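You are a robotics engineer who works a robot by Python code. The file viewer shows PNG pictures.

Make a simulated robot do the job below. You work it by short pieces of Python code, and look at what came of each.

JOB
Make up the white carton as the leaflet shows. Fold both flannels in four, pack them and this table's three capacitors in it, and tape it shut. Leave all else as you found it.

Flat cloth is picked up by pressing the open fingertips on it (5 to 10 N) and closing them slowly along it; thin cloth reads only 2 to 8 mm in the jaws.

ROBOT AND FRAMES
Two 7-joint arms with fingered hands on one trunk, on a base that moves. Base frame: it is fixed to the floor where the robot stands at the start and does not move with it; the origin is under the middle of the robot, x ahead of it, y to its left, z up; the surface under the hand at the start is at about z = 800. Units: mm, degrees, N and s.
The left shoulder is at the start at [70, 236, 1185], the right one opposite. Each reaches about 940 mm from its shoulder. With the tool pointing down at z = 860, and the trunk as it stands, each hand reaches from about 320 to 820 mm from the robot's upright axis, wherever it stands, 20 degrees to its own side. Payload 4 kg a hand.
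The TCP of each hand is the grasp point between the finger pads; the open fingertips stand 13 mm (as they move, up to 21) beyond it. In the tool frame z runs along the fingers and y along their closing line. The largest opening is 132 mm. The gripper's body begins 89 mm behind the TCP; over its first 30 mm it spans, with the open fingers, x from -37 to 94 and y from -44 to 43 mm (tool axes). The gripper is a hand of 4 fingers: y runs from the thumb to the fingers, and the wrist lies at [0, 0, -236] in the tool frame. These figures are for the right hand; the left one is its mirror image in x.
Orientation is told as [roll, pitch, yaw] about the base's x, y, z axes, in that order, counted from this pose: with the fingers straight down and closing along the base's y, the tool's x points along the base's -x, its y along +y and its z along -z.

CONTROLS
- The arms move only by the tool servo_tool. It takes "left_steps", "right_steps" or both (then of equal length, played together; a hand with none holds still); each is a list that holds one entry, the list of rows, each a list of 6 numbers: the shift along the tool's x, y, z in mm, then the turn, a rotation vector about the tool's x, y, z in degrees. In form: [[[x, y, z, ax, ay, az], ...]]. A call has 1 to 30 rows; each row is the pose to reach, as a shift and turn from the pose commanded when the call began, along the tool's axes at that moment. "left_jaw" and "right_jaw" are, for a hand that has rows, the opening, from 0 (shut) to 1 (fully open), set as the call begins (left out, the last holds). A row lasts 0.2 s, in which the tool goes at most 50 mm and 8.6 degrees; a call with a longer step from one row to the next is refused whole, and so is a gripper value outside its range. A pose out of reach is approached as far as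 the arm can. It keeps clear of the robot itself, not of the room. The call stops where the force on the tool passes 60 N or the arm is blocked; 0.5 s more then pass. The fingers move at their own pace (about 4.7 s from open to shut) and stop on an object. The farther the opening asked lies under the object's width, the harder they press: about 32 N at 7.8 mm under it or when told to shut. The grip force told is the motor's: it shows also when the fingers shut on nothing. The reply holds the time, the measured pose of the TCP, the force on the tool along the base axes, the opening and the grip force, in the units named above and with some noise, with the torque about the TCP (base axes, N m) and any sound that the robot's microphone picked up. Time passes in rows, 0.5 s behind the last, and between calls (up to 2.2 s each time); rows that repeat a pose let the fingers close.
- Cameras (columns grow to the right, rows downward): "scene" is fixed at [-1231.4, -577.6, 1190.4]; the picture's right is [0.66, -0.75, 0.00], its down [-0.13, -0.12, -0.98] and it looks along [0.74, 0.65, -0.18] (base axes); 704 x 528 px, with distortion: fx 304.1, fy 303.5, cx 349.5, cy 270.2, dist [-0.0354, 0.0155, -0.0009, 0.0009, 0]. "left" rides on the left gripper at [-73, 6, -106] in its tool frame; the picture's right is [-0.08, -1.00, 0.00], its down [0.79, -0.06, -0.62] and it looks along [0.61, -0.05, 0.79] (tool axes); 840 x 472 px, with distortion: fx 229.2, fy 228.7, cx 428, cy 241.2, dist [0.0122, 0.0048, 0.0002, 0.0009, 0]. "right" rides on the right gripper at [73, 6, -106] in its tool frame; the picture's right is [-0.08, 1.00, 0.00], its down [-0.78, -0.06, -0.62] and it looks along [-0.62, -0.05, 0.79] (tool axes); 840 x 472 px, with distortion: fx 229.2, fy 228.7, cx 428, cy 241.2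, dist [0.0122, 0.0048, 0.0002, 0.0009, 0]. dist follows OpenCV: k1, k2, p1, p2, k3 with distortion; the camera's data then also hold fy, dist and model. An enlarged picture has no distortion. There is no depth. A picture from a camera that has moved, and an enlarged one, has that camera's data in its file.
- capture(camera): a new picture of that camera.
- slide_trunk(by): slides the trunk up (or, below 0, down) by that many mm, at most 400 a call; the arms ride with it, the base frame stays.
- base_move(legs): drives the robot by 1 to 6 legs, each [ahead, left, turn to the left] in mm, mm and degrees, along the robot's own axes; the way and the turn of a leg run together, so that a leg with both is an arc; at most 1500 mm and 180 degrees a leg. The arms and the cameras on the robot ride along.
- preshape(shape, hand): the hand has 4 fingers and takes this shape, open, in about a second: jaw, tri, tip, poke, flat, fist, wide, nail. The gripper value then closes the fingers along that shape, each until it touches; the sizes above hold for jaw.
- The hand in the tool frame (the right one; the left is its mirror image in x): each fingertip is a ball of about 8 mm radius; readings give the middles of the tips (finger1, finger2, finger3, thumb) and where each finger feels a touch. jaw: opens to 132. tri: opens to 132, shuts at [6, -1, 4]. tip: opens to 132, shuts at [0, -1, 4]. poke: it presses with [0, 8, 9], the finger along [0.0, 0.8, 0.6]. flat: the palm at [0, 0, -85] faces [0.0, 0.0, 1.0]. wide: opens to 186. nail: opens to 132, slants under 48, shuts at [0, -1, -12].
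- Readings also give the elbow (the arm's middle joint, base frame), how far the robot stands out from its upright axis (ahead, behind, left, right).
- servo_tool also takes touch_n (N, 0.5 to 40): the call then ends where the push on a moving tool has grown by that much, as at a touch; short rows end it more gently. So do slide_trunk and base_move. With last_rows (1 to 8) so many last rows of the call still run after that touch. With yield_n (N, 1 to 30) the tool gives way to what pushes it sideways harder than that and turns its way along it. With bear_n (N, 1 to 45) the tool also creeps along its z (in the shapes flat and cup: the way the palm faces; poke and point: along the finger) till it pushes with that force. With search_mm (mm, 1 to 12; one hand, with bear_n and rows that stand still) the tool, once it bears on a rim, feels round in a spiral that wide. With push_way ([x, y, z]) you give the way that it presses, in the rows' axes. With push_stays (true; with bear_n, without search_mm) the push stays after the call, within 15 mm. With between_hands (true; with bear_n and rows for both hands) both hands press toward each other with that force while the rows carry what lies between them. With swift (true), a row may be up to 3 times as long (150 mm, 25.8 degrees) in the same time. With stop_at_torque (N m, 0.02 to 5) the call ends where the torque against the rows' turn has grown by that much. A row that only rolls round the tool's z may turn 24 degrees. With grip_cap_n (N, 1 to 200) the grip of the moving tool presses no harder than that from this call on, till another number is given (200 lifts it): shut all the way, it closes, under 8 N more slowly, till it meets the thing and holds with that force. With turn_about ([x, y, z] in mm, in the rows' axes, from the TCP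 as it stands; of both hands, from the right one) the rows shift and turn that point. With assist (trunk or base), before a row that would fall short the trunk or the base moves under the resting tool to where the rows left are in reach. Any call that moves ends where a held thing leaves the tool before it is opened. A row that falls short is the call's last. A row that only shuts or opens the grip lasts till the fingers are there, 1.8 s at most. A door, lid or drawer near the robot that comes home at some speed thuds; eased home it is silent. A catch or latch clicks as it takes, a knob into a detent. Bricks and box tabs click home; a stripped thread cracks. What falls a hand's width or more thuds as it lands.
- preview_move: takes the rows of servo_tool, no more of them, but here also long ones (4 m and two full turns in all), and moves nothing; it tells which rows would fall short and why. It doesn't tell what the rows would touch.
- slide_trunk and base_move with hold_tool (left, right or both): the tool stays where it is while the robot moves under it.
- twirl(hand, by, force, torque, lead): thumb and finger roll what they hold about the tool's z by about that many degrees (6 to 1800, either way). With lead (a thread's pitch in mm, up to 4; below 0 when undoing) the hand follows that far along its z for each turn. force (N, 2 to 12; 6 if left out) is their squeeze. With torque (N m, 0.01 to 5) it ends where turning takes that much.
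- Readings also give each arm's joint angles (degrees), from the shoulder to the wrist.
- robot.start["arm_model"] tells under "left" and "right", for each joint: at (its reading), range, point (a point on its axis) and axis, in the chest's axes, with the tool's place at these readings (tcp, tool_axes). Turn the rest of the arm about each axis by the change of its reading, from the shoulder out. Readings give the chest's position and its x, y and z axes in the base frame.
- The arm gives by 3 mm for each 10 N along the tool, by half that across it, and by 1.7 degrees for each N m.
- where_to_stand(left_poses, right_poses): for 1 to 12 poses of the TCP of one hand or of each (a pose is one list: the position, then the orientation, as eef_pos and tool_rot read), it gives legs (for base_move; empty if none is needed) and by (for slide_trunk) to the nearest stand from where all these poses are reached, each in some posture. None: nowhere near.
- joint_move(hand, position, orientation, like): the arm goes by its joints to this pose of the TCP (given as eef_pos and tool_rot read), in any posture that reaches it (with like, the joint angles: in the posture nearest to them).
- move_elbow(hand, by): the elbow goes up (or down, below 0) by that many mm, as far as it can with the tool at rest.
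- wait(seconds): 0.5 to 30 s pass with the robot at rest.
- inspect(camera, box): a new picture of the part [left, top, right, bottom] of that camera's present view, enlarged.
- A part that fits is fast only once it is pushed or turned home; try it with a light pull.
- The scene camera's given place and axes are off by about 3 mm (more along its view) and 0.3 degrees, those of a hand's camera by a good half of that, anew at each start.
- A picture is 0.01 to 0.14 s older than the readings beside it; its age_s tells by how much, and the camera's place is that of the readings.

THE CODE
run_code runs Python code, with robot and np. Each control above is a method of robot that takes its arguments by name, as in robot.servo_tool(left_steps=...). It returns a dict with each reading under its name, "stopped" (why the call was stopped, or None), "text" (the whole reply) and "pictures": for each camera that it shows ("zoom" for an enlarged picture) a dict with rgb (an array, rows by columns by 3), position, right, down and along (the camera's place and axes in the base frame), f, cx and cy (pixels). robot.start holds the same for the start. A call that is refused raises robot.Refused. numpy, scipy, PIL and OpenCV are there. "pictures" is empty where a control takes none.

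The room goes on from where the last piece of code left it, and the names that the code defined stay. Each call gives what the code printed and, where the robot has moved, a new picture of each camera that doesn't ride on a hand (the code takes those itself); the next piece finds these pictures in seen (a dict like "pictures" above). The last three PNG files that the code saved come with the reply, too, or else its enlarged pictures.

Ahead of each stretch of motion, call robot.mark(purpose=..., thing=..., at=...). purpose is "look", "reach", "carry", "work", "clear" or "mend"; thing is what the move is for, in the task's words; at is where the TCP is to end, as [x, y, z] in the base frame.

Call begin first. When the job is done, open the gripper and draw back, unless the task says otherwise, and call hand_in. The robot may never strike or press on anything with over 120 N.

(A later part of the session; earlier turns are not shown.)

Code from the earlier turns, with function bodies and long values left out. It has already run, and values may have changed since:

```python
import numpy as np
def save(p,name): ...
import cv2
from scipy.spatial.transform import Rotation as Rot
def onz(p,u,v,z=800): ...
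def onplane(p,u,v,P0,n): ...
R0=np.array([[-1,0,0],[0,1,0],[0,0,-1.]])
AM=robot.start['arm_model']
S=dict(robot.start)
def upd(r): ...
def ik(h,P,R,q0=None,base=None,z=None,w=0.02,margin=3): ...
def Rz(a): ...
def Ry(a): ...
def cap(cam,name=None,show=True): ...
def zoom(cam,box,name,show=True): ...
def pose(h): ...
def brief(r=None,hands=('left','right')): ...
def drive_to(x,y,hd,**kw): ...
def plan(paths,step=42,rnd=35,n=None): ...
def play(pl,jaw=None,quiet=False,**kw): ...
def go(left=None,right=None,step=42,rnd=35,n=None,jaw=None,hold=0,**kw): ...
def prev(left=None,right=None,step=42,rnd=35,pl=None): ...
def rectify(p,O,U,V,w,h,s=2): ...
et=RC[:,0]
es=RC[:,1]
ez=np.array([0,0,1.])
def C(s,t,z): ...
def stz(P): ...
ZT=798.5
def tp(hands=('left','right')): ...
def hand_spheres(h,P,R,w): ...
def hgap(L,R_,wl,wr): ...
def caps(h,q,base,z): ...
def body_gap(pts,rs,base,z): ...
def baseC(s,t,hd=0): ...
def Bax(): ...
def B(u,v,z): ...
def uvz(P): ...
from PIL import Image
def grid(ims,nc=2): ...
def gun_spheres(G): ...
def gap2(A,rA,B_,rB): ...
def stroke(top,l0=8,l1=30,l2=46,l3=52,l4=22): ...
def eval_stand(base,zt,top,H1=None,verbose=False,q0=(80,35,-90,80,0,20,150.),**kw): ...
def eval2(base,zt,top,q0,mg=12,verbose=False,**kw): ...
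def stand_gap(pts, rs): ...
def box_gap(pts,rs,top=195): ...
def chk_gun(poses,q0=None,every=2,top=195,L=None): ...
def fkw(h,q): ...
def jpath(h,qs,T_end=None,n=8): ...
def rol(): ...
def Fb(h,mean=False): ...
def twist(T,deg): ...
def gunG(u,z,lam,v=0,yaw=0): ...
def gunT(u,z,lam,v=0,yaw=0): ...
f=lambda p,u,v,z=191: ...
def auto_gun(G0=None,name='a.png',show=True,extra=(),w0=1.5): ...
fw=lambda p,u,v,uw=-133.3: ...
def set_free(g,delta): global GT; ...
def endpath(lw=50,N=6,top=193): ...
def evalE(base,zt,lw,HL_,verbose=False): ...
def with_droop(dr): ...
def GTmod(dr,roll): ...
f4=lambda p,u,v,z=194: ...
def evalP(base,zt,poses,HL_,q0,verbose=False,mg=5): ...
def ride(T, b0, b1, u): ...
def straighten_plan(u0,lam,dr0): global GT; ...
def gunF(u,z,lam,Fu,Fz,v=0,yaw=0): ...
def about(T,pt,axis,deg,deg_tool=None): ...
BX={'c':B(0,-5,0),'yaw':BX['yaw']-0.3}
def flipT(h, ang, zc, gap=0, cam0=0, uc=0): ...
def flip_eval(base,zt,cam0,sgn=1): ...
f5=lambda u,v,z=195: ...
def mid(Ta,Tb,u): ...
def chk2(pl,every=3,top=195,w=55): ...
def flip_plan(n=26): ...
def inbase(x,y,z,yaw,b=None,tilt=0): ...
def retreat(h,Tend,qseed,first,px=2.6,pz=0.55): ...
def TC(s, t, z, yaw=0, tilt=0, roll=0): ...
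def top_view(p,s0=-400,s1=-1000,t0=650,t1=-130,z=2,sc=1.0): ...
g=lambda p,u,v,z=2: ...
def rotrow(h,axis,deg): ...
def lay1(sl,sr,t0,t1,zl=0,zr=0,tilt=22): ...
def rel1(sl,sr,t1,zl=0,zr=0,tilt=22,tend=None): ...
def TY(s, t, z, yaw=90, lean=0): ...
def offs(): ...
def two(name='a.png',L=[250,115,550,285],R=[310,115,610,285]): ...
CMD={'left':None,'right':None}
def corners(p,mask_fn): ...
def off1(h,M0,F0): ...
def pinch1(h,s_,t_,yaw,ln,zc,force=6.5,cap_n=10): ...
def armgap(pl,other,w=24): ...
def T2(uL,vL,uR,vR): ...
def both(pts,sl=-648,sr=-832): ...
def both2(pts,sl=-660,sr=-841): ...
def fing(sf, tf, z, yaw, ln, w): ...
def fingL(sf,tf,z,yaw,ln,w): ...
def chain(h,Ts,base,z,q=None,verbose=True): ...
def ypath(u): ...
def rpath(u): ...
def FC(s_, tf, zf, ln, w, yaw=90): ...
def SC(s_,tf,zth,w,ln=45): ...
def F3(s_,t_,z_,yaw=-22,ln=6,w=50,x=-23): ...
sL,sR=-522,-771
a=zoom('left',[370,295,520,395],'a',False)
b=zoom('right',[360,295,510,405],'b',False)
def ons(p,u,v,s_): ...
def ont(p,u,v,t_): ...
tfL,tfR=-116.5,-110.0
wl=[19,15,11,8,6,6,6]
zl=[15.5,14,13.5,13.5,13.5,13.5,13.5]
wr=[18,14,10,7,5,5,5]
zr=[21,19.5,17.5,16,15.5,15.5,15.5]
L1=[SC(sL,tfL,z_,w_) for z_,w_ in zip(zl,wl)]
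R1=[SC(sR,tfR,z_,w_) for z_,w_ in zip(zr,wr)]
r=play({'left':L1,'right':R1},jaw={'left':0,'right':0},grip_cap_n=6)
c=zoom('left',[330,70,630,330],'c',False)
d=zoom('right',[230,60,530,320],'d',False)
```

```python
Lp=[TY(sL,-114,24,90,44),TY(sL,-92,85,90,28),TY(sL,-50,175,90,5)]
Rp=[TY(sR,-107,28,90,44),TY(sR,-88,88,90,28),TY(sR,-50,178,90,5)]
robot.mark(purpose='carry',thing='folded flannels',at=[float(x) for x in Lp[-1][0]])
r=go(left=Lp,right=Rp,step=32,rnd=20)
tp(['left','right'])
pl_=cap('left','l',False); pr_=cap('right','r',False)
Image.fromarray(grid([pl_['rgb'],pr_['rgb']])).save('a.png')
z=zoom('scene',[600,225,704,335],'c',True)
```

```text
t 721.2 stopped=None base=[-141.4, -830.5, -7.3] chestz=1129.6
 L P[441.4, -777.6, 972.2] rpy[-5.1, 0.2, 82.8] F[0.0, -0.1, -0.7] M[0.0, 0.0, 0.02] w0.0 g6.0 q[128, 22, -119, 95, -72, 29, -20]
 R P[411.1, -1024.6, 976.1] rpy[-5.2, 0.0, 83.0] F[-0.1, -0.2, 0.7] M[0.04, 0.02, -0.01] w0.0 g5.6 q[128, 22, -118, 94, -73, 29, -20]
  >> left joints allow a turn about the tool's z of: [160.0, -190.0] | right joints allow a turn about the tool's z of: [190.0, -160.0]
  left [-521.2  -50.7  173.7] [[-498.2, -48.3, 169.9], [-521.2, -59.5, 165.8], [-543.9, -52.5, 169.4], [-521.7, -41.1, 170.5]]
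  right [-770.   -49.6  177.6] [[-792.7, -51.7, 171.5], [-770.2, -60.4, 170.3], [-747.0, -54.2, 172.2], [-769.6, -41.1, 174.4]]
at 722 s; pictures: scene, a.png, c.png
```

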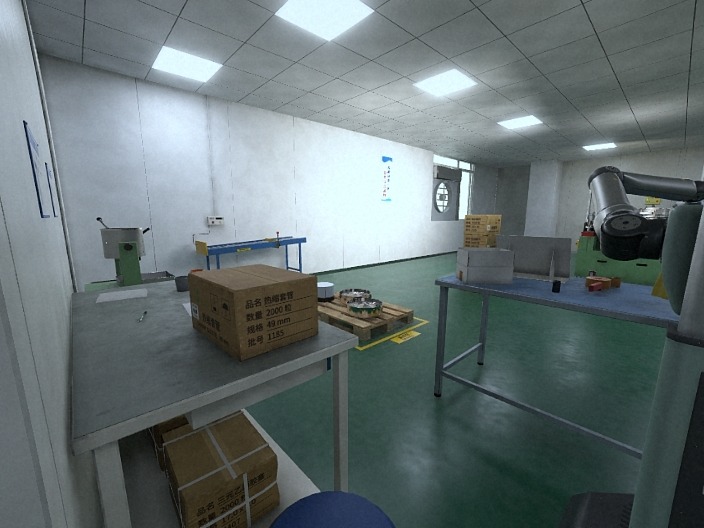

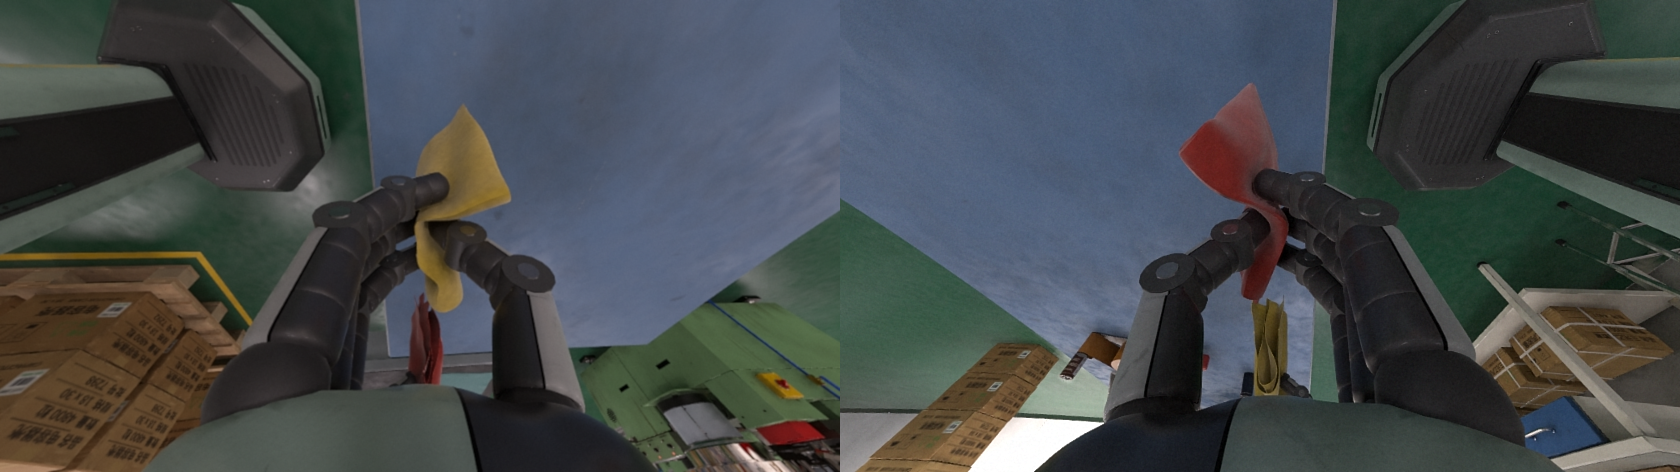

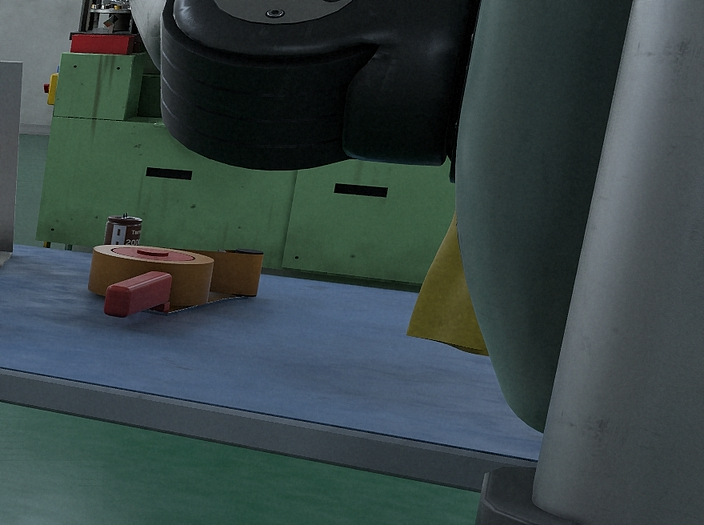

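```python
a=zoom('left',[355,285,505,395],'a',False); b=zoom('right',[355,290,505,400],'b',False)
Image.fromarray(grid([a['rgb'][::-1,::-1],b['rgb'][::-1,::-1]])).save('a.png')
c=zoom('left',[320,80,620,330],'c',False); d=zoom('right',[240,70,540,320],'d',False)
Image.fromarray(grid([c['rgb'],d['rgb']])).save('b.png')
```

```text
at 722 s; pictures: a.png, b.png
```

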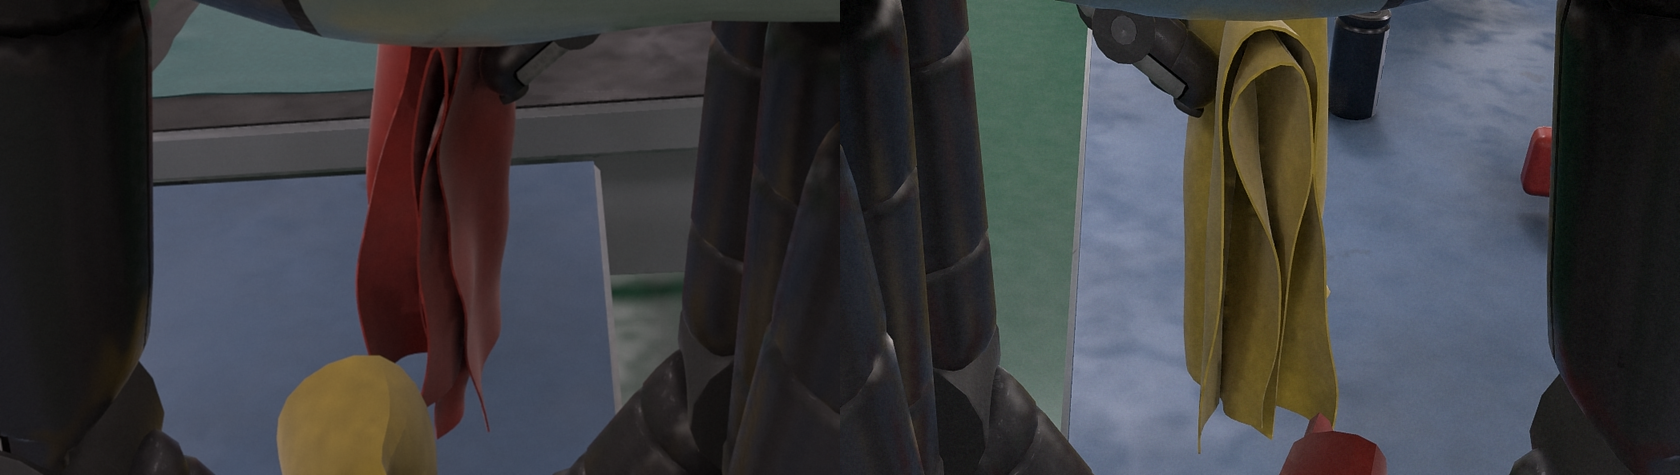

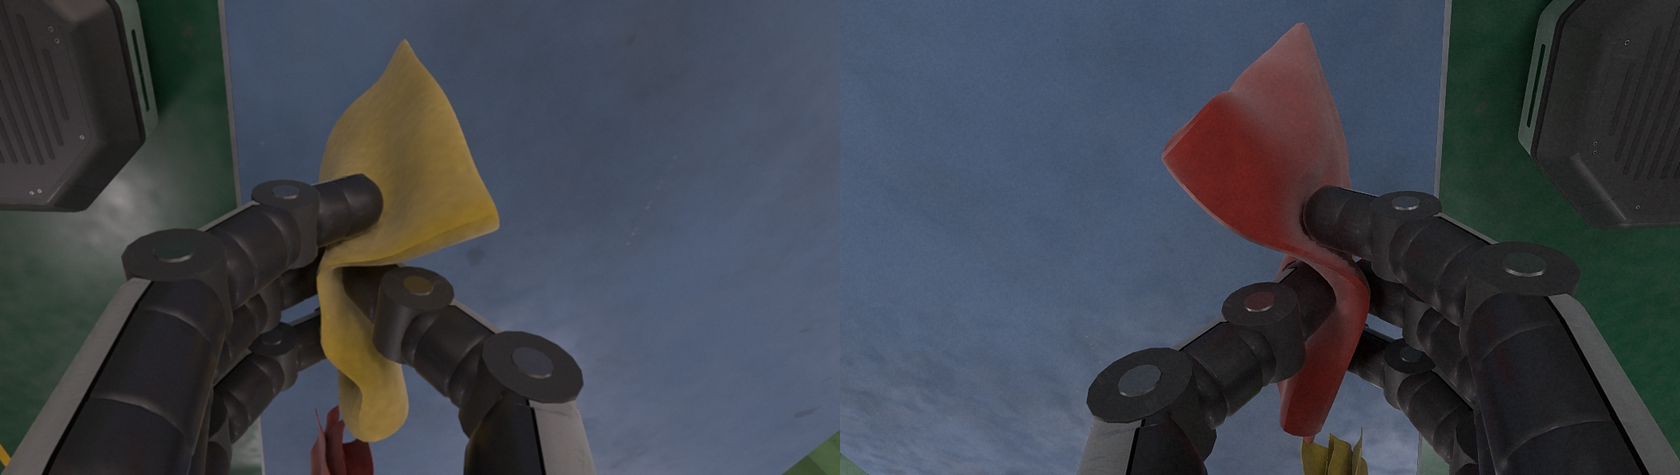

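```python
eu,ev=Bax(); print(stz(C(0,0,0)+eu),stz(C(0,0,0)+ev))
print({h:AM[h]['range'] for h in AM})
def BU(u,v,z,lean=0,roll=0,yaw=0):
    # hand over the carton: closing axis along u, thumb on the -u side; lean>0: wrist toward +u; roll>0: wrist toward +v
    eu,ev=Bax(); y=eu; zz=-ez; R=np.stack([np.cross(y,zz),y,zz],1)
    R=Rz(yaw)@R
    R=Rot.from_rotvec(np.cross(ez,eu)*np.radians(lean)).as_matrix()@R
    R=Rot.from_rotvec(np.cross(ez,ev)*np.radians(roll)).as_matrix()@R
    return B(u,v,z),R
T=BU(0,0,0); print('tool x in uv',T[1][:,0]@eu,T[1][:,0]@ev)
for nm,c_ in (('black',C(-117,67,0)),('brown',C(-182,566,0)),('green',C(427,517,0))): print(nm,c_.round(),uvz(c_).round())
```

```text
[ 0.7 -0.7  0. ] [0.7 0.7 0. ]
{'left': [[-66.0, 170.0], [-23.0, 147.0], [-147.0, 147.0], [2.0, 144.0], [-84.0, 84.0], [-115.0, 115.0], [-172.0, 172.0]], 'right': [[-66.0, 170.0], [-23.0, 147.0], [-147.0, 147.0], [2.0, 144.0], [-84.0, 84.0], [-115.0, 115.0], [-172.0, 172.0]]}
tool x in uv 2.5736390321448502e-18 -1.0000000000000004
black [ 609. -392.  798.] [-269. -275.    0.]
brown [1096. -519.  798.] [-679.   16.    0.]
green [1124.   91.  798.] [-229.  430.    0.]
at 722 s; pictures: none, as the robot has not moved
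```

```python
import itertools,time
rg=np.array(AM['left']['range'])
def marg(q): return float(np.minimum(q-rg[:,0],rg[:,1]-q).min())
def evalseq(h,Ts,b,z,q=None):
    q=np.array(S[h+'_joint angles'] if q is None else q,float); E=0;M=999;Gp=999;lo=999
    for T in Ts:
        q,e,er=ik(h,*T,q0=q,base=b,z=z,margin=5); a_,ra=caps(h,q,b,z)
        E=max(E,e+3*er); M=min(M,marg(q)); Gp=min(Gp,body_gap(a_[5:],ra[5:],b,z)); lo=min(lo,box_gap(a_[3:],ra[3:],190))
    return round(E),round(M),round(Gp),round(lo),q
def pickT(c_,z,hd,tilt,yaw=90):
    # fingers lean toward heading hd (table frame)
    return c_+ez*z,Rz(-7.25+hd)@Ry(-tilt)@Rz(yaw)@R0
cg=C(427,517,0); ck=C(-117,67,0); cb=C(-182,566,0)
t0=time.time()
for (s_,t_,hd) in [(470,-415,-36),(430,-412,-45),(430,-412,-60),(380,-412,-45),(380,-412,-30),(330,-412,-30),(520,-410,-50)]:
    for z in (1130,1240):
        b=baseC(s_,t_,hd)
        l=evalseq('left',[BU(-60,-14,345,10),BU(-88,-14,135,20),BU(35,-14,22,0),BU(70,-14,40,0)],b,z)
        r_=evalseq('right',[BU(-60,14,345,10),BU(-88,14,135,20),BU(35,14,22,0),BU(70,14,40,0)],b,z)
        gr=[evalseq('left',[pickT(cg,36,-5,tl)],b,z)[0] for tl in(0,10,20,30)]
        bk=[evalseq('right',[pickT(ck,42,-30,tl)],b,z)[0] for tl in(0,10,20,30)]
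        print((s_,t_,hd,z),'L',l[:4],'R',r_[:4],'green',gr,'black',bk)
print(time.time()-t0)
```

```text
(470, -415, -36, 1130) L (0, 5, 180, 18) R (14, 5, 114, 18) green [72, 38, 5, 0] black [9, 0, 0, 0]
(470, -415, -36, 1240) L (0, 11, 193, 18) R (0, 7, 115, 18) green [77, 45, 13, 0] black [12, 0, 0, 0]
(430, -412, -45, 1130) L (0, 5, 190, 18) R (50, 5, 117, 17) green [47, 12, 0, 0] black [17, 0, 0, 0]
(430, -412, -45, 1240) L (0, 7, 190, 18) R (39, 5, 112, 17) green [48, 14, 0, 0] black [22, 0, 0, 0]
(430, -412, -60, 1130) L (53, 5, 213, 18) R (104, 5, 116, 5) green [29, 0, 0, 0] black [72, 40, 7, 0]
(430, -412, -60, 1240) L (1, 5, 176, 18) R (102, 5, 107, 1) green [24, 0, 0, 0] black [81, 48, 15, 0]
(380, -412, -45, 1130) L (17, 5, 188, 18) R (63, 5, 117, 14) green [43, 7, 0, 0] black [2, 0, 0, 0]
(380, -412, -45, 1240) L (0, 5, 169, 18) R (55, 5, 111, 13) green [43, 8, 0, 0] black [7, 0, 0, 0]
(380, -412, -30, 1130) L (0, 5, 192, 18) R (15, 5, 113, 18) green [71, 36, 2, 0] black [0, 0, 0, 0]
(380, -412, -30, 1240) L (0, 12, 197, 18) R (0, 5, 113, 18) green [76, 43, 10, 0] black [0, 0, 0, 0]
(330, -412, -30, 1130) L (0, 5, 176, 18) R (29, 5, 117, 18) green [67, 32, 0, 0] black [0, 0, 0, 0]
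(330, -412, -30, 1240) L (0, 10, 176, 18) R (19, 5, 111, 18) green [71, 37, 4, 0] black [0, 0, 0, 0]
(520, -410, -50, 1130) L (0, 5, 203, 18) R (51, 5, 116, 18) green [49, 16, 0, 0] black [62, 26, 0, 0]
(520, -410, -50, 1240) L (0, 7, 219, 18) R (38, 5, 112, 18) green [51, 18, 0, 0] black [70, 35, 1, 0]
7.323814392089844
at 722 s; pictures: none, as the robot has not moved
```

```python
for (s_,t_,hd) in [(450,-413,-36),(420,-413,-35),(450,-413,-39)]:
    for z in (1240,1280):
        b=baseC(s_,t_,hd)
        print((s_,t_,hd,z))
        print('  L',chain('left',[BU(-60,-14,345,10),BU(-88,-14,135,20),BU(35,-14,22,0),BU(70,-14,40,0)],b,z))
        print('  R',chain('right',[BU(50,-290,345,8),BU(-60,14,345,10),BU(-88,14,135,20),BU(35,14,22,0),BU(70,14,40,0)],b,z))
        print('  green',[evalseq('left',[pickT(cg,36,-5,tl)],b,z)[0] for tl in(15,20,25,30)],'black',[evalseq('right',[pickT(ck,42,-30,tl)],b,z)[0] for tl in(0,10)])
```

```text
(450, -413, -36, 1240)
  L [(0, 200, 665, [135, 23, -115, 100, -73, 30, -22]), (0, 209, 559, [114, 24, -124, 109, -56, -6, -15]), (0, 215, 496, [102, 22, -128, 111, -55, 0, -12]), (0, 218, 509, [105, 25, -127, 119, -57, -2, -7])]
  R [(0, 182, 669, [142, 38, -107, 130, -77, 34, 8]), (0, 111, 659, [135, -19, -120, 66, -66, 47, 2]), (0, 118, 554, [114, -20, -126, 75, -57, 13, 14]), (0, 131, 481, [100, -20, -126, 76, -54, 18, 16]), (0, 130, 497, [103, -19, -122, 84, -55, 16, 21])]
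  green [23, 7, 0, 0] black [4, 0]
(450, -413, -36, 1280)
  L [(0, 202, 688, [131, 24, -116, 103, -70, 25, -19]), (0, 210, 575, [109, 23, -126, 107, -53, -10, -16]), (0, 214, 508, [98, 21, -130, 107, -53, -3, -14]), (0, 218, 520, [100, 23, -129, 115, -54, -6, -10])]
  R [(0, 173, 695, [138, 38, -109, 133, -74, 28, 11]), (0, 113, 682, [131, -17, -119, 69, -65, 41, 4]), (0, 125, 558, [107, -20, -126, 72, -58, 8, 11]), (0, 133, 479, [93, -20, -125, 71, -56, 13, 11]), (0, 134, 493, [95, -19, -121, 79, -58, 11, 17])]
  green [30, 14, 0, 0] black [9, 0]
(420, -413, -35, 1240)
  L [(0, 209, 665, [136, 27, -115, 105, -73, 29, -22]), (0, 216, 559, [114, 27, -124, 113, -56, -8, -15]), (0, 221, 496, [103, 25, -128, 115, -56, -2, -13]), (0, 207, 509, [105, 28, -128, 123, -57, -4, -8])]
  R [(0, 164, 676, [142, 36, -104, 133, -76, 35, 15]), (0, 108, 654, [134, -20, -117, 65, -69, 46, 3]), (0, 121, 534, [109, -20, -119, 73, -65, 8, 12]), (0, 132, 457, [95, -20, -119, 74, -62, 13, 14]), (0, 132, 469, [97, -20, -115, 81, -64, 11, 19])]
  green [20, 4, 0, 0] black [0, 0]
(420, -413, -35, 1280)
  L [(0, 211, 688, [132, 27, -116, 108, -70, 24, -19]), (0, 217, 575, [110, 26, -126, 111, -53, -12, -17]), (0, 220, 509, [98, 24, -130, 111, -53, -5, -16]), (0, 207, 521, [100, 26, -130, 119, -54, -8, -11])]
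  R [(0, 154, 702, [138, 35, -106, 136, -73, 29, 18]), (0, 109, 686, [132, -19, -119, 70, -63, 42, 9]), (0, 128, 537, [103, -20, -119, 70, -66, 3, 9]), (0, 131, 452, [87, -20, -117, 68, -64, 7, 8]), (0, 133, 463, [89, -19, -114, 76, -67, 5, 14])]
  green [27, 11, 0, 0] black [0, 0]
(450, -413, -39, 1240)
  L [(0, 210, 664, [136, 27, -116, 103, -74, 29, -20]), (0, 218, 558, [114, 28, -125, 111, -57, -7, -14]), (0, 223, 496, [103, 26, -128, 113, -56, -1, -11]), (0, 214, 508, [105, 28, -128, 122, -57, -3, -6])]
  R [(0, 185, 672, [141, 34, -106, 128, -76, 33, 6]), (6, 108, 626, [127, -20, -107, 58, -81, 35, -10]), (0, 125, 511, [105, -20, -114, 67, -69, 4, 2]), (0, 132, 436, [91, -20, -114, 69, -67, 10, 4]), (0, 134, 447, [93, -19, -111, 77, -70, 7, 11])]
  green [15, 0, 0, 0] black [12, 0]
(450, -413, -39, 1280)
  L [(0, 212, 687, [132, 28, -117, 106, -71, 24, -18]), (0, 219, 575, [110, 27, -127, 110, -53, -11, -15]), (0, 222, 508, [98, 25, -130, 109, -53, -4, -13]), (0, 215, 520, [100, 27, -130, 118, -54, -7, -9])]
  R [(0, 177, 698, [137, 34, -108, 131, -73, 27, 9]), (2, 110, 643, [122, -20, -106, 59, -81, 30, -8]), (0, 130, 514, [98, -20, -113, 64, -70, -2, -1]), (0, 128, 429, [82, -20, -111, 63, -70, 2, -2]), (0, 131, 438, [84, -19, -108, 72, -73, -1, 5])]
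  green [22, 6, 0, 0] black [17, 0]
at 722 s; pictures: none, as the robot has not moved
```

```python
bA=baseC(465,-414,-35); zA=1240
b0=S['robot x, y, heading']
HL=BU(-55,-14,345,10); HR=BU(60,-270,345,8)
def rel(T,bfrom,bto):
    Rr=Rz(bto[2]-bfrom[2]); return (np.array([bto[0],bto[1],0])+Rr@(T[0]-[bfrom[0],bfrom[1],0]),Rr@T[1])
hl=rel(HL,bA,b0); hr=rel(HR,bA,b0)
print(stz(hl[0]),stz(hr[0]), hgap(hl,hr,0,0))
print(chain('left',[HL],bA,zA),chain('right',[HR],bA,zA))
# the arc
def arc_poses(b0,b1,n=12):
    d=Rz(-b0[2])@np.array([b1[0]-b0[0],b1[1]-b0[1],0]); a=np.radians(b1[2]-b0[2])
    V=lambda a:np.array([[np.sin(a)/a,-(1-np.cos(a))/a],[(1-np.cos(a))/a,np.sin(a)/a]]) if abs(a)>1e-6 else np.eye(2)
    w=np.linalg.solve(V(a),d[:2]); out=[]
    for u in np.linspace(0,1,n+1):
        p=Rz(b0[2])[:2,:2]@(V(a*u)@w*u)+b0[:2]; out.append((p[0],p[1],b0[2]+np.degrees(a)*u))
    return out
for b in arc_poses(np.array(b0),bA):
    l_=rel(hl,b0,b); r_=rel(hr,b0,b)
    print(np.round(b),stz([b[0],b[1],ZT]).round()[:2],'L',stz(l_[0]).round(),'R',stz(r_[0]).round(),'stand',round(stand_gap(np.array([l_[0],l_[0]-125*ez]),np.array([95,65]))))
```

```text
[-560.4  -70.4  345. ] [-798.2 -219.5  345. ] 164.1889247205808
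[(0, 193, 666, [134, 20, -115, 98, -72, 30, -22])] [(0, 181, 670, [142, 37, -106, 130, -77, 34, 9])]
[-141. -830.   -7.] [-647. -622.] L [-560.  -70.  345.] R [-798. -219.  345.] stand 550
[-138. -735.  -10.] [-552. -631.] L [-493.  -76.  345.] R [-723. -237.  345.] stand 508
[-130. -639.  -13.] [-456. -635.] L [-426.  -78.  345.] R [-647. -250.  345.] stand 467
[-118. -544.  -16.] [-360. -635.] L [-358.  -76.  345.] R [-571. -260.  345.] stand 430
[-100. -450.  -19.] [-265. -629.] L [-291.  -71.  345.] R [-494. -265.  345.] stand 395
[ -78. -357.  -22.] [-170. -619.] L [-224.  -63.  345.] R [-417. -267.  345.] stand 365
[ -51. -265.  -25.] [ -75. -604.] L [-158.  -51.  345.] R [-340. -265.  345.] stand 340
[ -19. -175.  -28.] [  19. -584.] L [-92. -36. 345.] R [-263. -259.  345.] stand 317
[ 17. -86. -31.] [ 111. -559.] L [-28. -18. 345.] R [-187. -249.  345.] stand 292
[ 58.   0. -34.] [ 202. -529.] L [ 36.   4. 345.] R [-111. -235.  345.] stand 263
[103.  85. -36.] [ 292. -495.] L [ 99.  29. 345.] R [ -36. -217.  345.] stand 231
[152. 167. -39.] [ 379. -457.] L [160.  57. 345.] R [  38. -196.  345.] stand 197
[205. 247. -42.] [ 465. -414.] L [220.  88. 345.] R [ 111. -170.  345.] stand 160
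at 722 s; pictures: none, as the robot has not moved
```

```python
HR=BU(-110,-275,345,8)
print(chain('right',[HR],bA,zA))
robot.mark(purpose='carry',thing='folded flannels',at=[float(x) for x in HL[0]])
r=upd(robot.slide_trunk(by=float(zA-S['chest position'][2]))); CMD['left']=CMD['right']=None; brief(r)
b0=S['robot x, y, heading']; hl=rel(HL,bA,b0); hr=rel(HR,bA,b0)
print(stz(hl[0]),stz(hr[0]))
r=go(left=[hl],right=[hr],step=30)
pl_=cap('left','l',False); pr_=cap('right','r',False)
Image.fromarray(grid([pl_['rgb'],pr_['rgb']])).save('a.png')
```

```text
[(0, 209, 655, [134, 27, -119, 94, -78, 30, -20])]
t 724.4 stopped=None base=[-141.4, -830.5, -7.3] chestz=1240.0
 L P[442.3, -777.2, 1081.9] rpy[-5.0, 0.2, 82.8] F[0.4, -0.6, -0.5] M[0.09, 0.05, 0.03] w0.0 g6.3 q[128, 22, -119, 95, -71, 29, -20]
 R P[411.9, -1025.2, 1085.2] rpy[-5.1, 0.0, 82.5] F[0.2, -0.7, 0.6] M[0.13, 0.05, 0.01] w0.0 g6.2 q[128, 22, -118, 94, -73, 29, -20]
[-560.4  -70.4  345. ] [-826.5  -51.8  345. ]
t 726.3 stopped=None base=[-141.4, -830.5, -7.3] chestz=1240.0
 L P[415.5, -814.5, 1144.2] rpy[-9.8, 0.0, 75.1] F[0.0, 0.0, -0.7] M[-0.01, -0.02, 0.02] w0.0 g5.9 q[137, 19, -117, 99, -69, 32, -20]
 R P[401.0, -1080.8, 1145.8] rpy[-7.6, 0.1, 75.2] F[0.1, -0.4, 0.2] M[0.07, 0.02, 0.0] w0.0 g6.3 q[138, 26, -124, 96, -73, 34, -18]
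  >> left joints allow a turn about the tool's z of: [160.0, -190.0] | right joints allow a turn about the tool's z of: [190.0, -160.0]
at 727 s; pictures: scene, a.png
```

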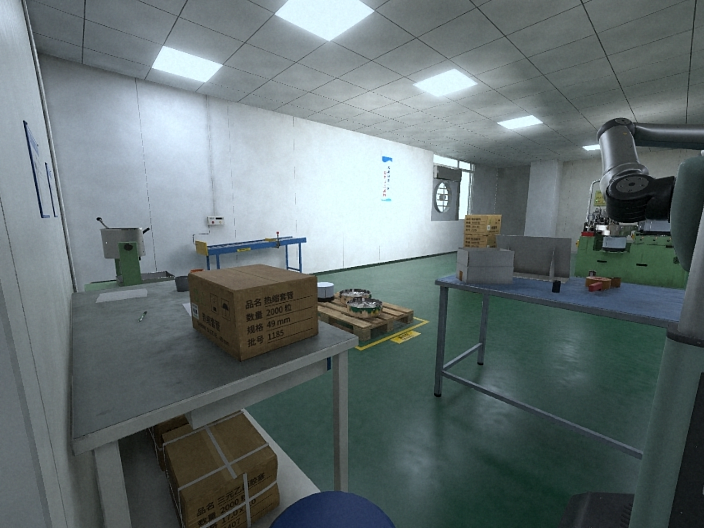

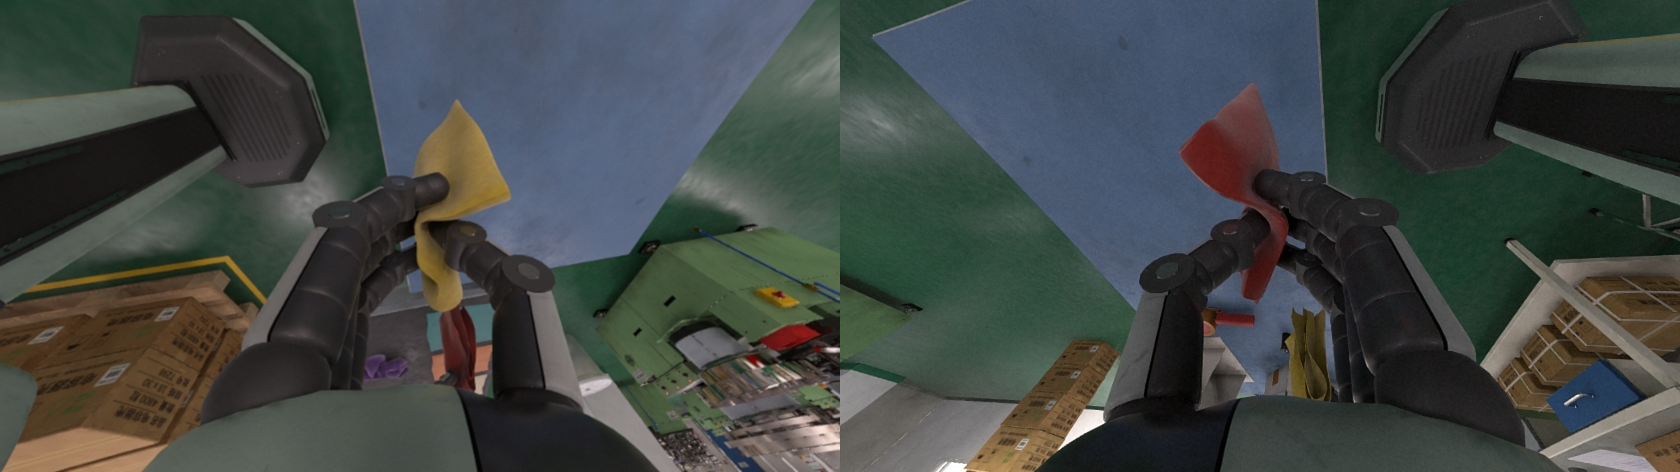

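```python
robot.mark(purpose='carry',thing='folded flannels',at=[float(x) for x in HL[0]])
r=drive_to(*bA); CMD['left']=CMD['right']=None; brief(r)
print(uvz(pose('left')[0]),uvz(pose('right')[0]))
pl_=cap('left','l',False); pr_=cap('right','r',False)
Image.fromarray(grid([pl_['rgb'],pr_['rgb']])).save('a.png')
z=zoom('scene',[440,180,600,300],'c',True)
```

```text
t 733.3 stopped=None base=[195.1, 231.2, -41.9] chestz=1240.2
 L P[660.2, -69.1, 1144.2] rpy[-9.7, 0.0, 40.4] F[0.1, -0.1, -0.6] M[-0.01, 0.02, 0.02] w0.0 g5.9 q[137, 19, -117, 99, -69, 32, -20]
 R P[495.8, -279.6, 1145.7] rpy[-7.6, 0.1, 40.4] F[-0.3, -0.4, 0.6] M[0.09, -0.03, 0.01] w0.0 g5.6 q[138, 26, -124, 96, -73, 34, -18]
[-54.2 -29.4 345.7] [-110.2 -290.6  347.2]
at 734 s; pictures: scene, a.png, c.png
```

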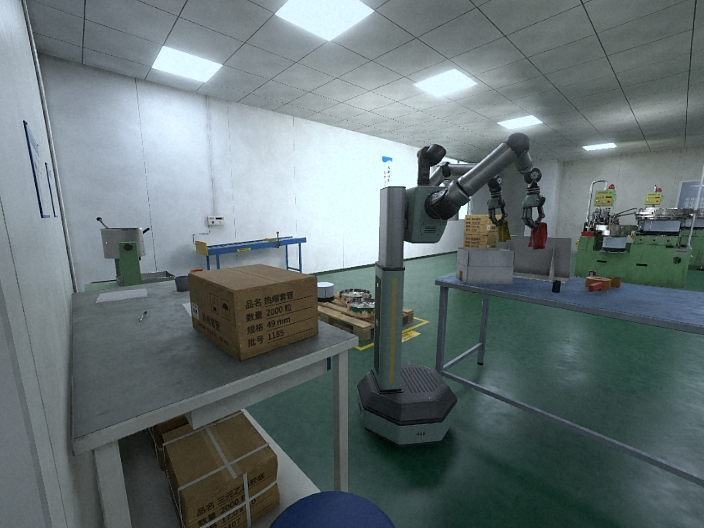

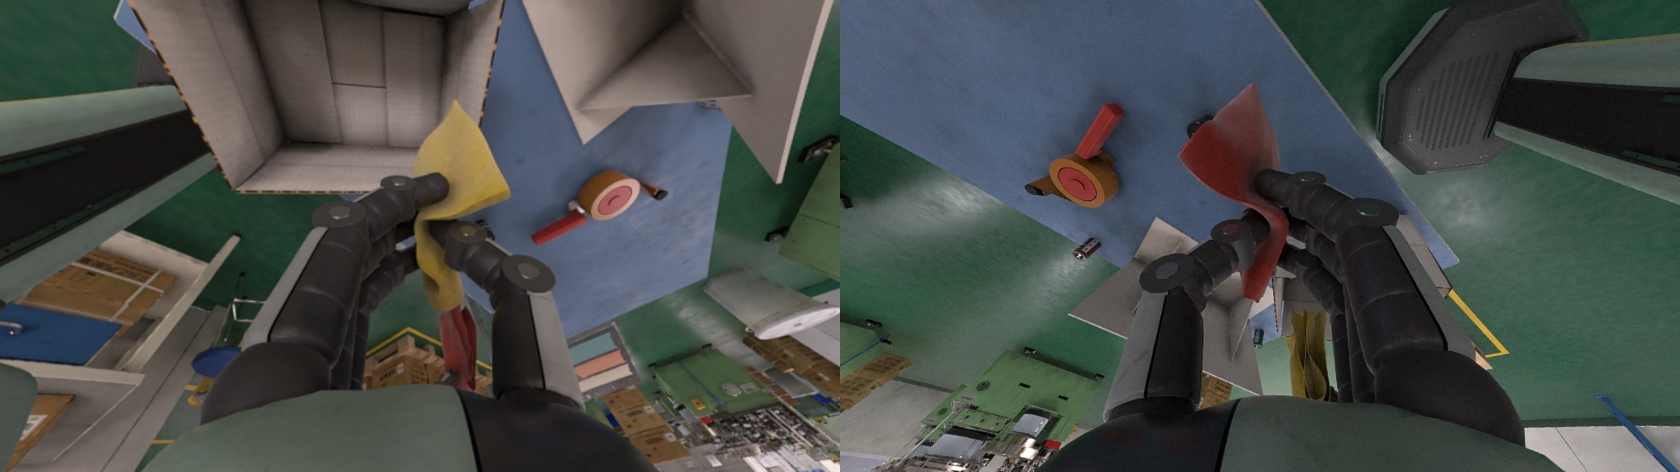

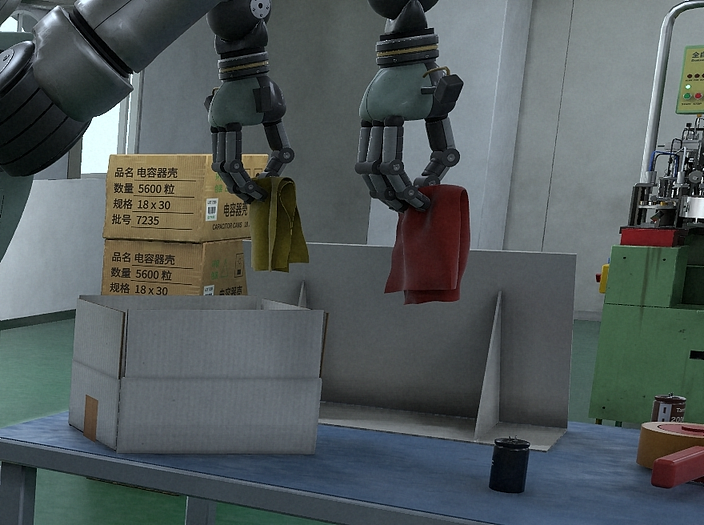

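```python
a=zoom('left',[140,0,520,214],'a',True)
z=zoom('scene',[485,205,560,262],'c',True)
def gb(p,u,v,z): return uvz(onz(p,u,v,ZT+z)).round(1)
def uvview(p,z,u0=170,u1=-170,v0=130,v1=-130,sc=3.0):
    # picture: up = -u (far), left = +v
    eu,ev=Bax(); im=rectify(p,B(u1,v0,z),-ev,eu,v0-v1,u0-u1,s=sc).copy()
    for v_ in range(-150,151,10):
        x=int(round((v0-v_)*sc)); cv2.line(im,(x,0),(x,10 if v_%50==0 else 4),(0,255,255),1)
        if v_%50==0: cv2.putText(im,str(v_),(x-12,24),0,0.42,(0,255,255))
    for u_ in range(-200,201,10):
        y=int(round((u_-u1)*sc)); cv2.line(im,(0,y),(10 if u_%50==0 else 4,y),(0,255,255),1)
        if u_%50==0: cv2.putText(im,str(u_),(12,y+4),0,0.42,(0,255,255))
    return im
Image.fromarray(np.hstack([uvview(pl_,187,sc=2.5),uvview(pl_,5,sc=2.5)])).save('b.png')
```

```text
at 734 s; pictures: a.png, c.png, b.png
```

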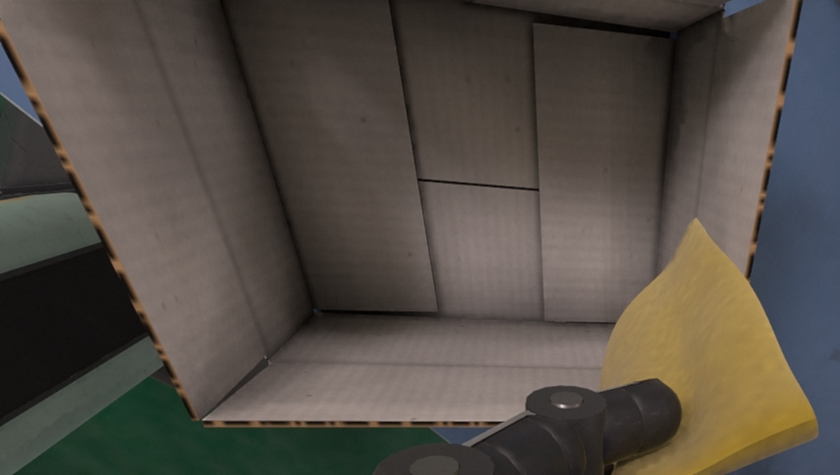

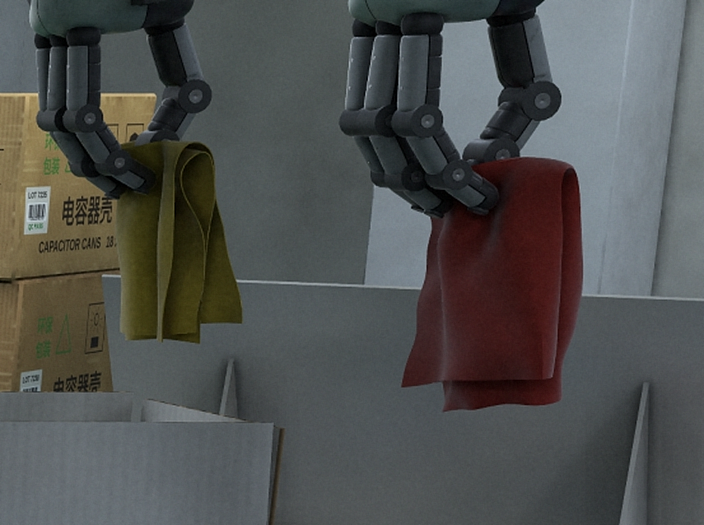

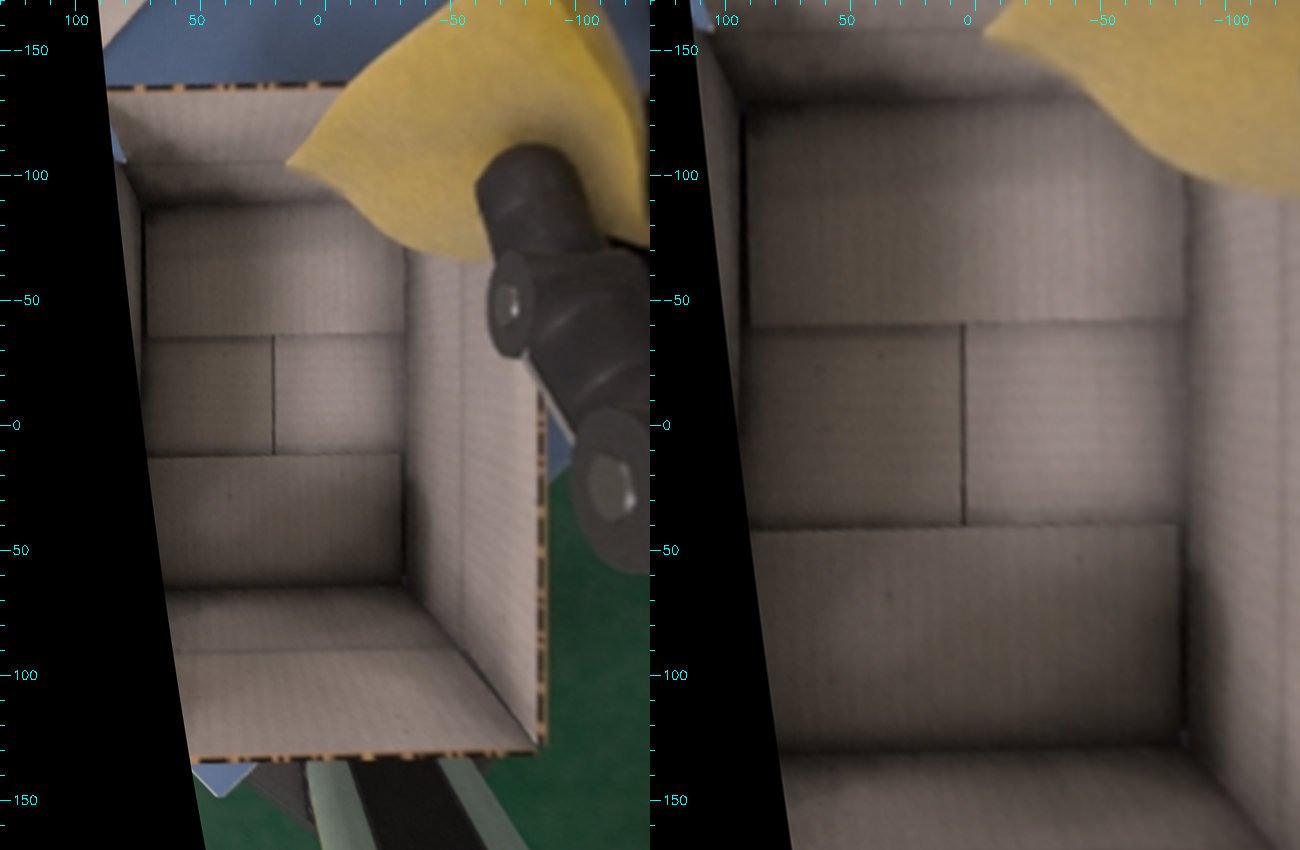

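```python
eu,ev=Bax(); BX['c']=BX['c']+4.3*ev; BX['yaw']=BX['yaw']+0.6; eu,ev=Bax(); print(BX)
def rim_gap(pts,rs,top=188,hu=130.5,hv=90.5,th=1.6):
    U=np.array([uvz(x) for x in pts]); out=[]
    dz=np.maximum(U[:,2]-top,0)
    for sg in(1,-1):
        d=np.sqrt(np.maximum(np.abs(U[:,0]-sg*hu)-th,0)**2+np.maximum(np.abs(U[:,1])-hv,0)**2+dz**2)-rs; out.append(d.min())
    for sg in(1,-1):
        d=np.sqrt(np.maximum(np.abs(U[:,1]-sg*hv)-th,0)**2+np.maximum(np.abs(U[:,0])-hu,0)**2+dz**2)-rs; out.append(d.min())
    return np.round(out).astype(int).tolist()
vL=-15
Lp=[BU(-72,vL,215,16),BU(-84,vL,130,18),BU(-76,vL,112,17),BU(-48,vL,97,13),BU(-15,vL,75,8),BU(15,vL,49,3),BU(36,vL,28,0)]
pl=plan({'left':Lp},step=26,rnd=14)
for T in pl['left']: print(uvz(T[0]).round(),rim_gap(*hand_spheres('left',*T,0)))
print(armgap(pl,'right',0))
prev(pl=pl)
```

```text
{'c': array([651.3,  -5.9, 798.5]), 'yaw': np.float64(47.74926687932318)}
[-55. -33. 337.] [212, 152, 165, 138]
[-58. -30. 319.] [201, 134, 149, 121]
[-61. -27. 295.] [189, 111, 128, 99]
[-64. -23. 270.] [177, 88, 108, 78]
[-68. -20. 246.] [165, 67, 91, 60]
[-71. -16. 221.] [156, 49, 78, 48]
[-75. -15. 197.] [150, 34, 71, 41]
[-78. -15. 172.] [149, 24, 70, 40]
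[-82. -15. 148.] [145, 16, 54, 40]
[-80. -15. 123.] [136, 13, 33, 30]
[-64. -15. 105.] [121, 28, 21, 18]
[-42. -15.  93.] [104, 46, 16, 13]
[-21. -15.  79.] [89, 64, 12, 11]
[ -2. -15.  64.] [76, 81, 6, 11]
[ 17. -15.  47.] [63, 97, 6, 11]
[ 30. -15.  34.] [51, 109, 6, 11]
[ 36. -15.  28.] [45, 114, 6, 11]
([146, 151, 158, 167, 178, 180, 183, 187, 193, 202, 208, 212, 217, 221, 227, 232, 235], [105, 20, -130, 109, -53, 3, -13], 0)
every row is in reach
left fingertips at the last pose, as now bent (base frame): [[637.0, 25.0, 822.0], [612.0, 18.0, 819.0], [599.0, -2.0, 822.0], [624.0, 5.0, 822.0]]
at 734 s; pictures: scene
```

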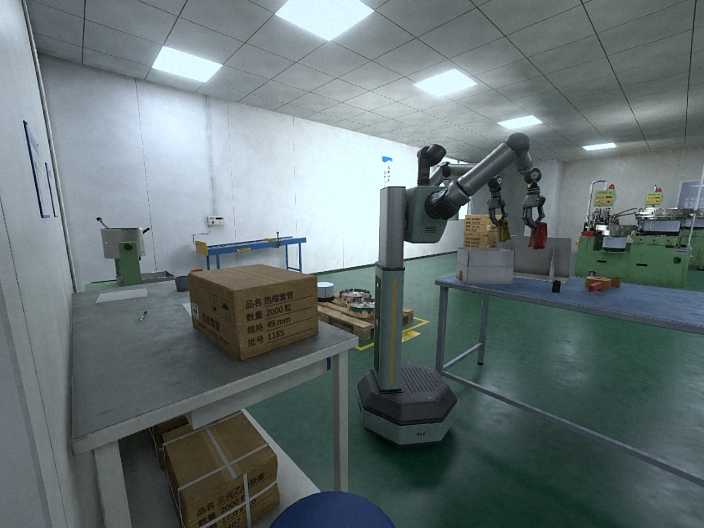

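```python
robot.mark(purpose='carry',thing='yellow flannel',at=[float(x) for x in B(36,-16,28)])
r=go(left=[BU(-56,-8,318,11),BU(-70,-10,215,15),BU(-82,-13,134,18)],step=32,rnd=20)
print(uvz(pose('left')[0]))
pl_=cap('left','l',False); pr_=cap('right','r',False)
Image.fromarray(grid([pl_['rgb'],pr_['rgb']])).save('a.png')
```

```text
t 736.7 stopped=None base=[195.1, 231.3, -41.9] chestz=1240.2
 L P[696.1, -77.1, 932.5] rpy[-17.9, -0.1, 40.5] F[0.2, 0.0, -0.6] M[-0.03, 0.03, 0.02] w0.0 g6.2 q[115, 22, -125, 106, -55, -2, -16]
  >> left joints allow a turn about the tool's z of: [160.0, -200.0]
[-83.2 -12.2 134. ]
at 737 s; pictures: scene, a.png
```

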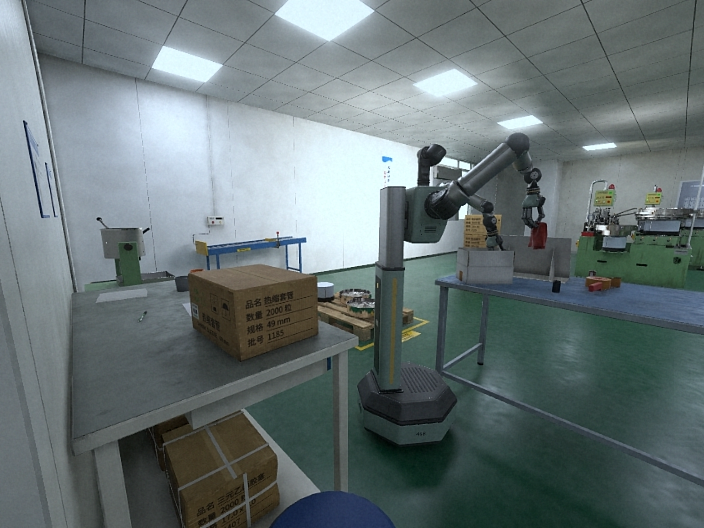

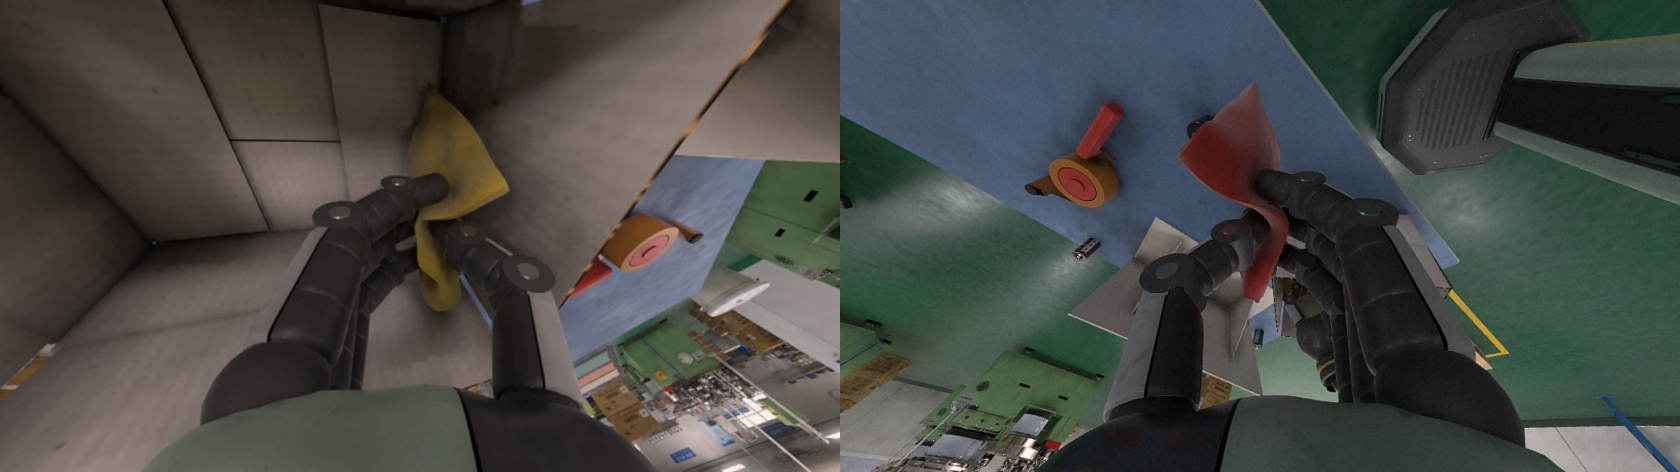

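```python
print(gb(pl_,430,85,25), gb(pl_,412,135,25))
vL=-16
Lp=[BU(-78,-14,113,17),BU(-48,-15,97,13),BU(-15,vL,75,8),BU(13,vL,49,3),BU(33,vL,28,0)]
r=go(left=Lp,step=18,rnd=12)
print(uvz(pose('left')[0]))
pl_=cap('left','l',False)
save(pl_,'a.png')
Image.fromarray(uvview(pl_,8,140,-140,100,-100,2.5)).save('b.png')
```

```text
[-115.    45.6   25. ] [-101.6    8.8   25. ]
t 740.0 stopped=None base=[195.1, 231.3, -41.9] chestz=1239.5
 L P[618.7, 8.4, 826.0] rpy[-0.2, 0.0, 40.5] F[0.2, -0.3, 0.3] M[0.0, 0.01, 0.03] w0.0 g5.4 q[104, 21, -128, 109, -55, 2, -14]
  >> left joints allow a turn about the tool's z of: [160.0, -190.0]
[ 32.1 -15.5  27.5]
at 740 s; pictures: scene, a.png, b.png
```

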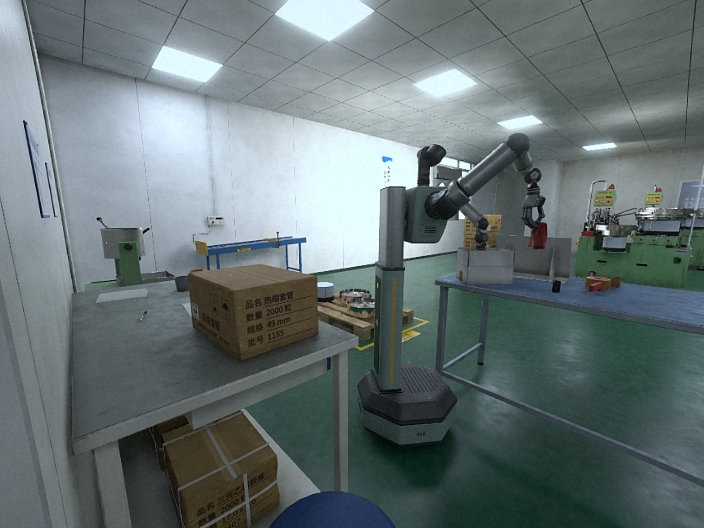

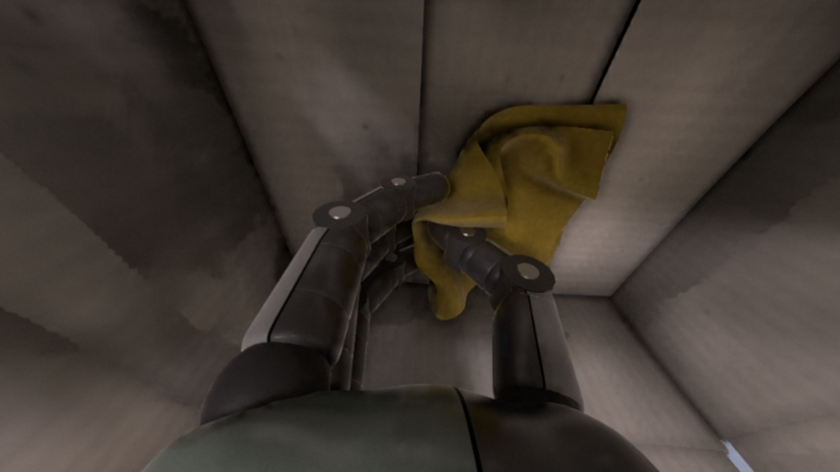

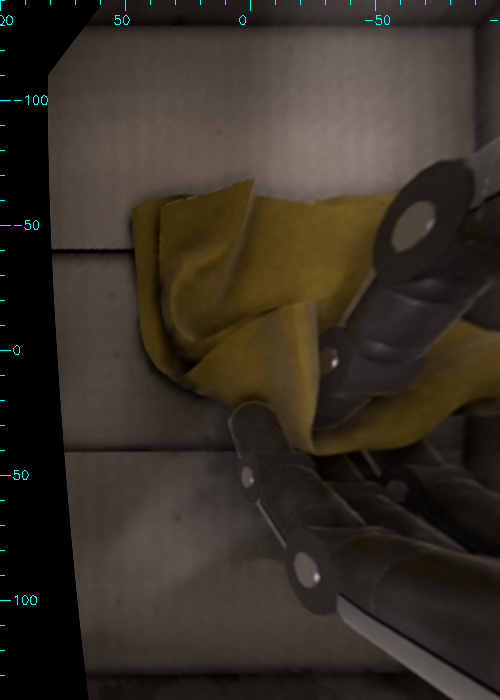

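```python
def bright(im,gm=0.6): return (255*(im/255.)**gm).astype(np.uint8)
a=zoom('left',[380,85,680,330],'a',False); Image.fromarray(bright(a['rgb'])).save('a.png')
```

```text
at 740 s; pictures: a.png
```

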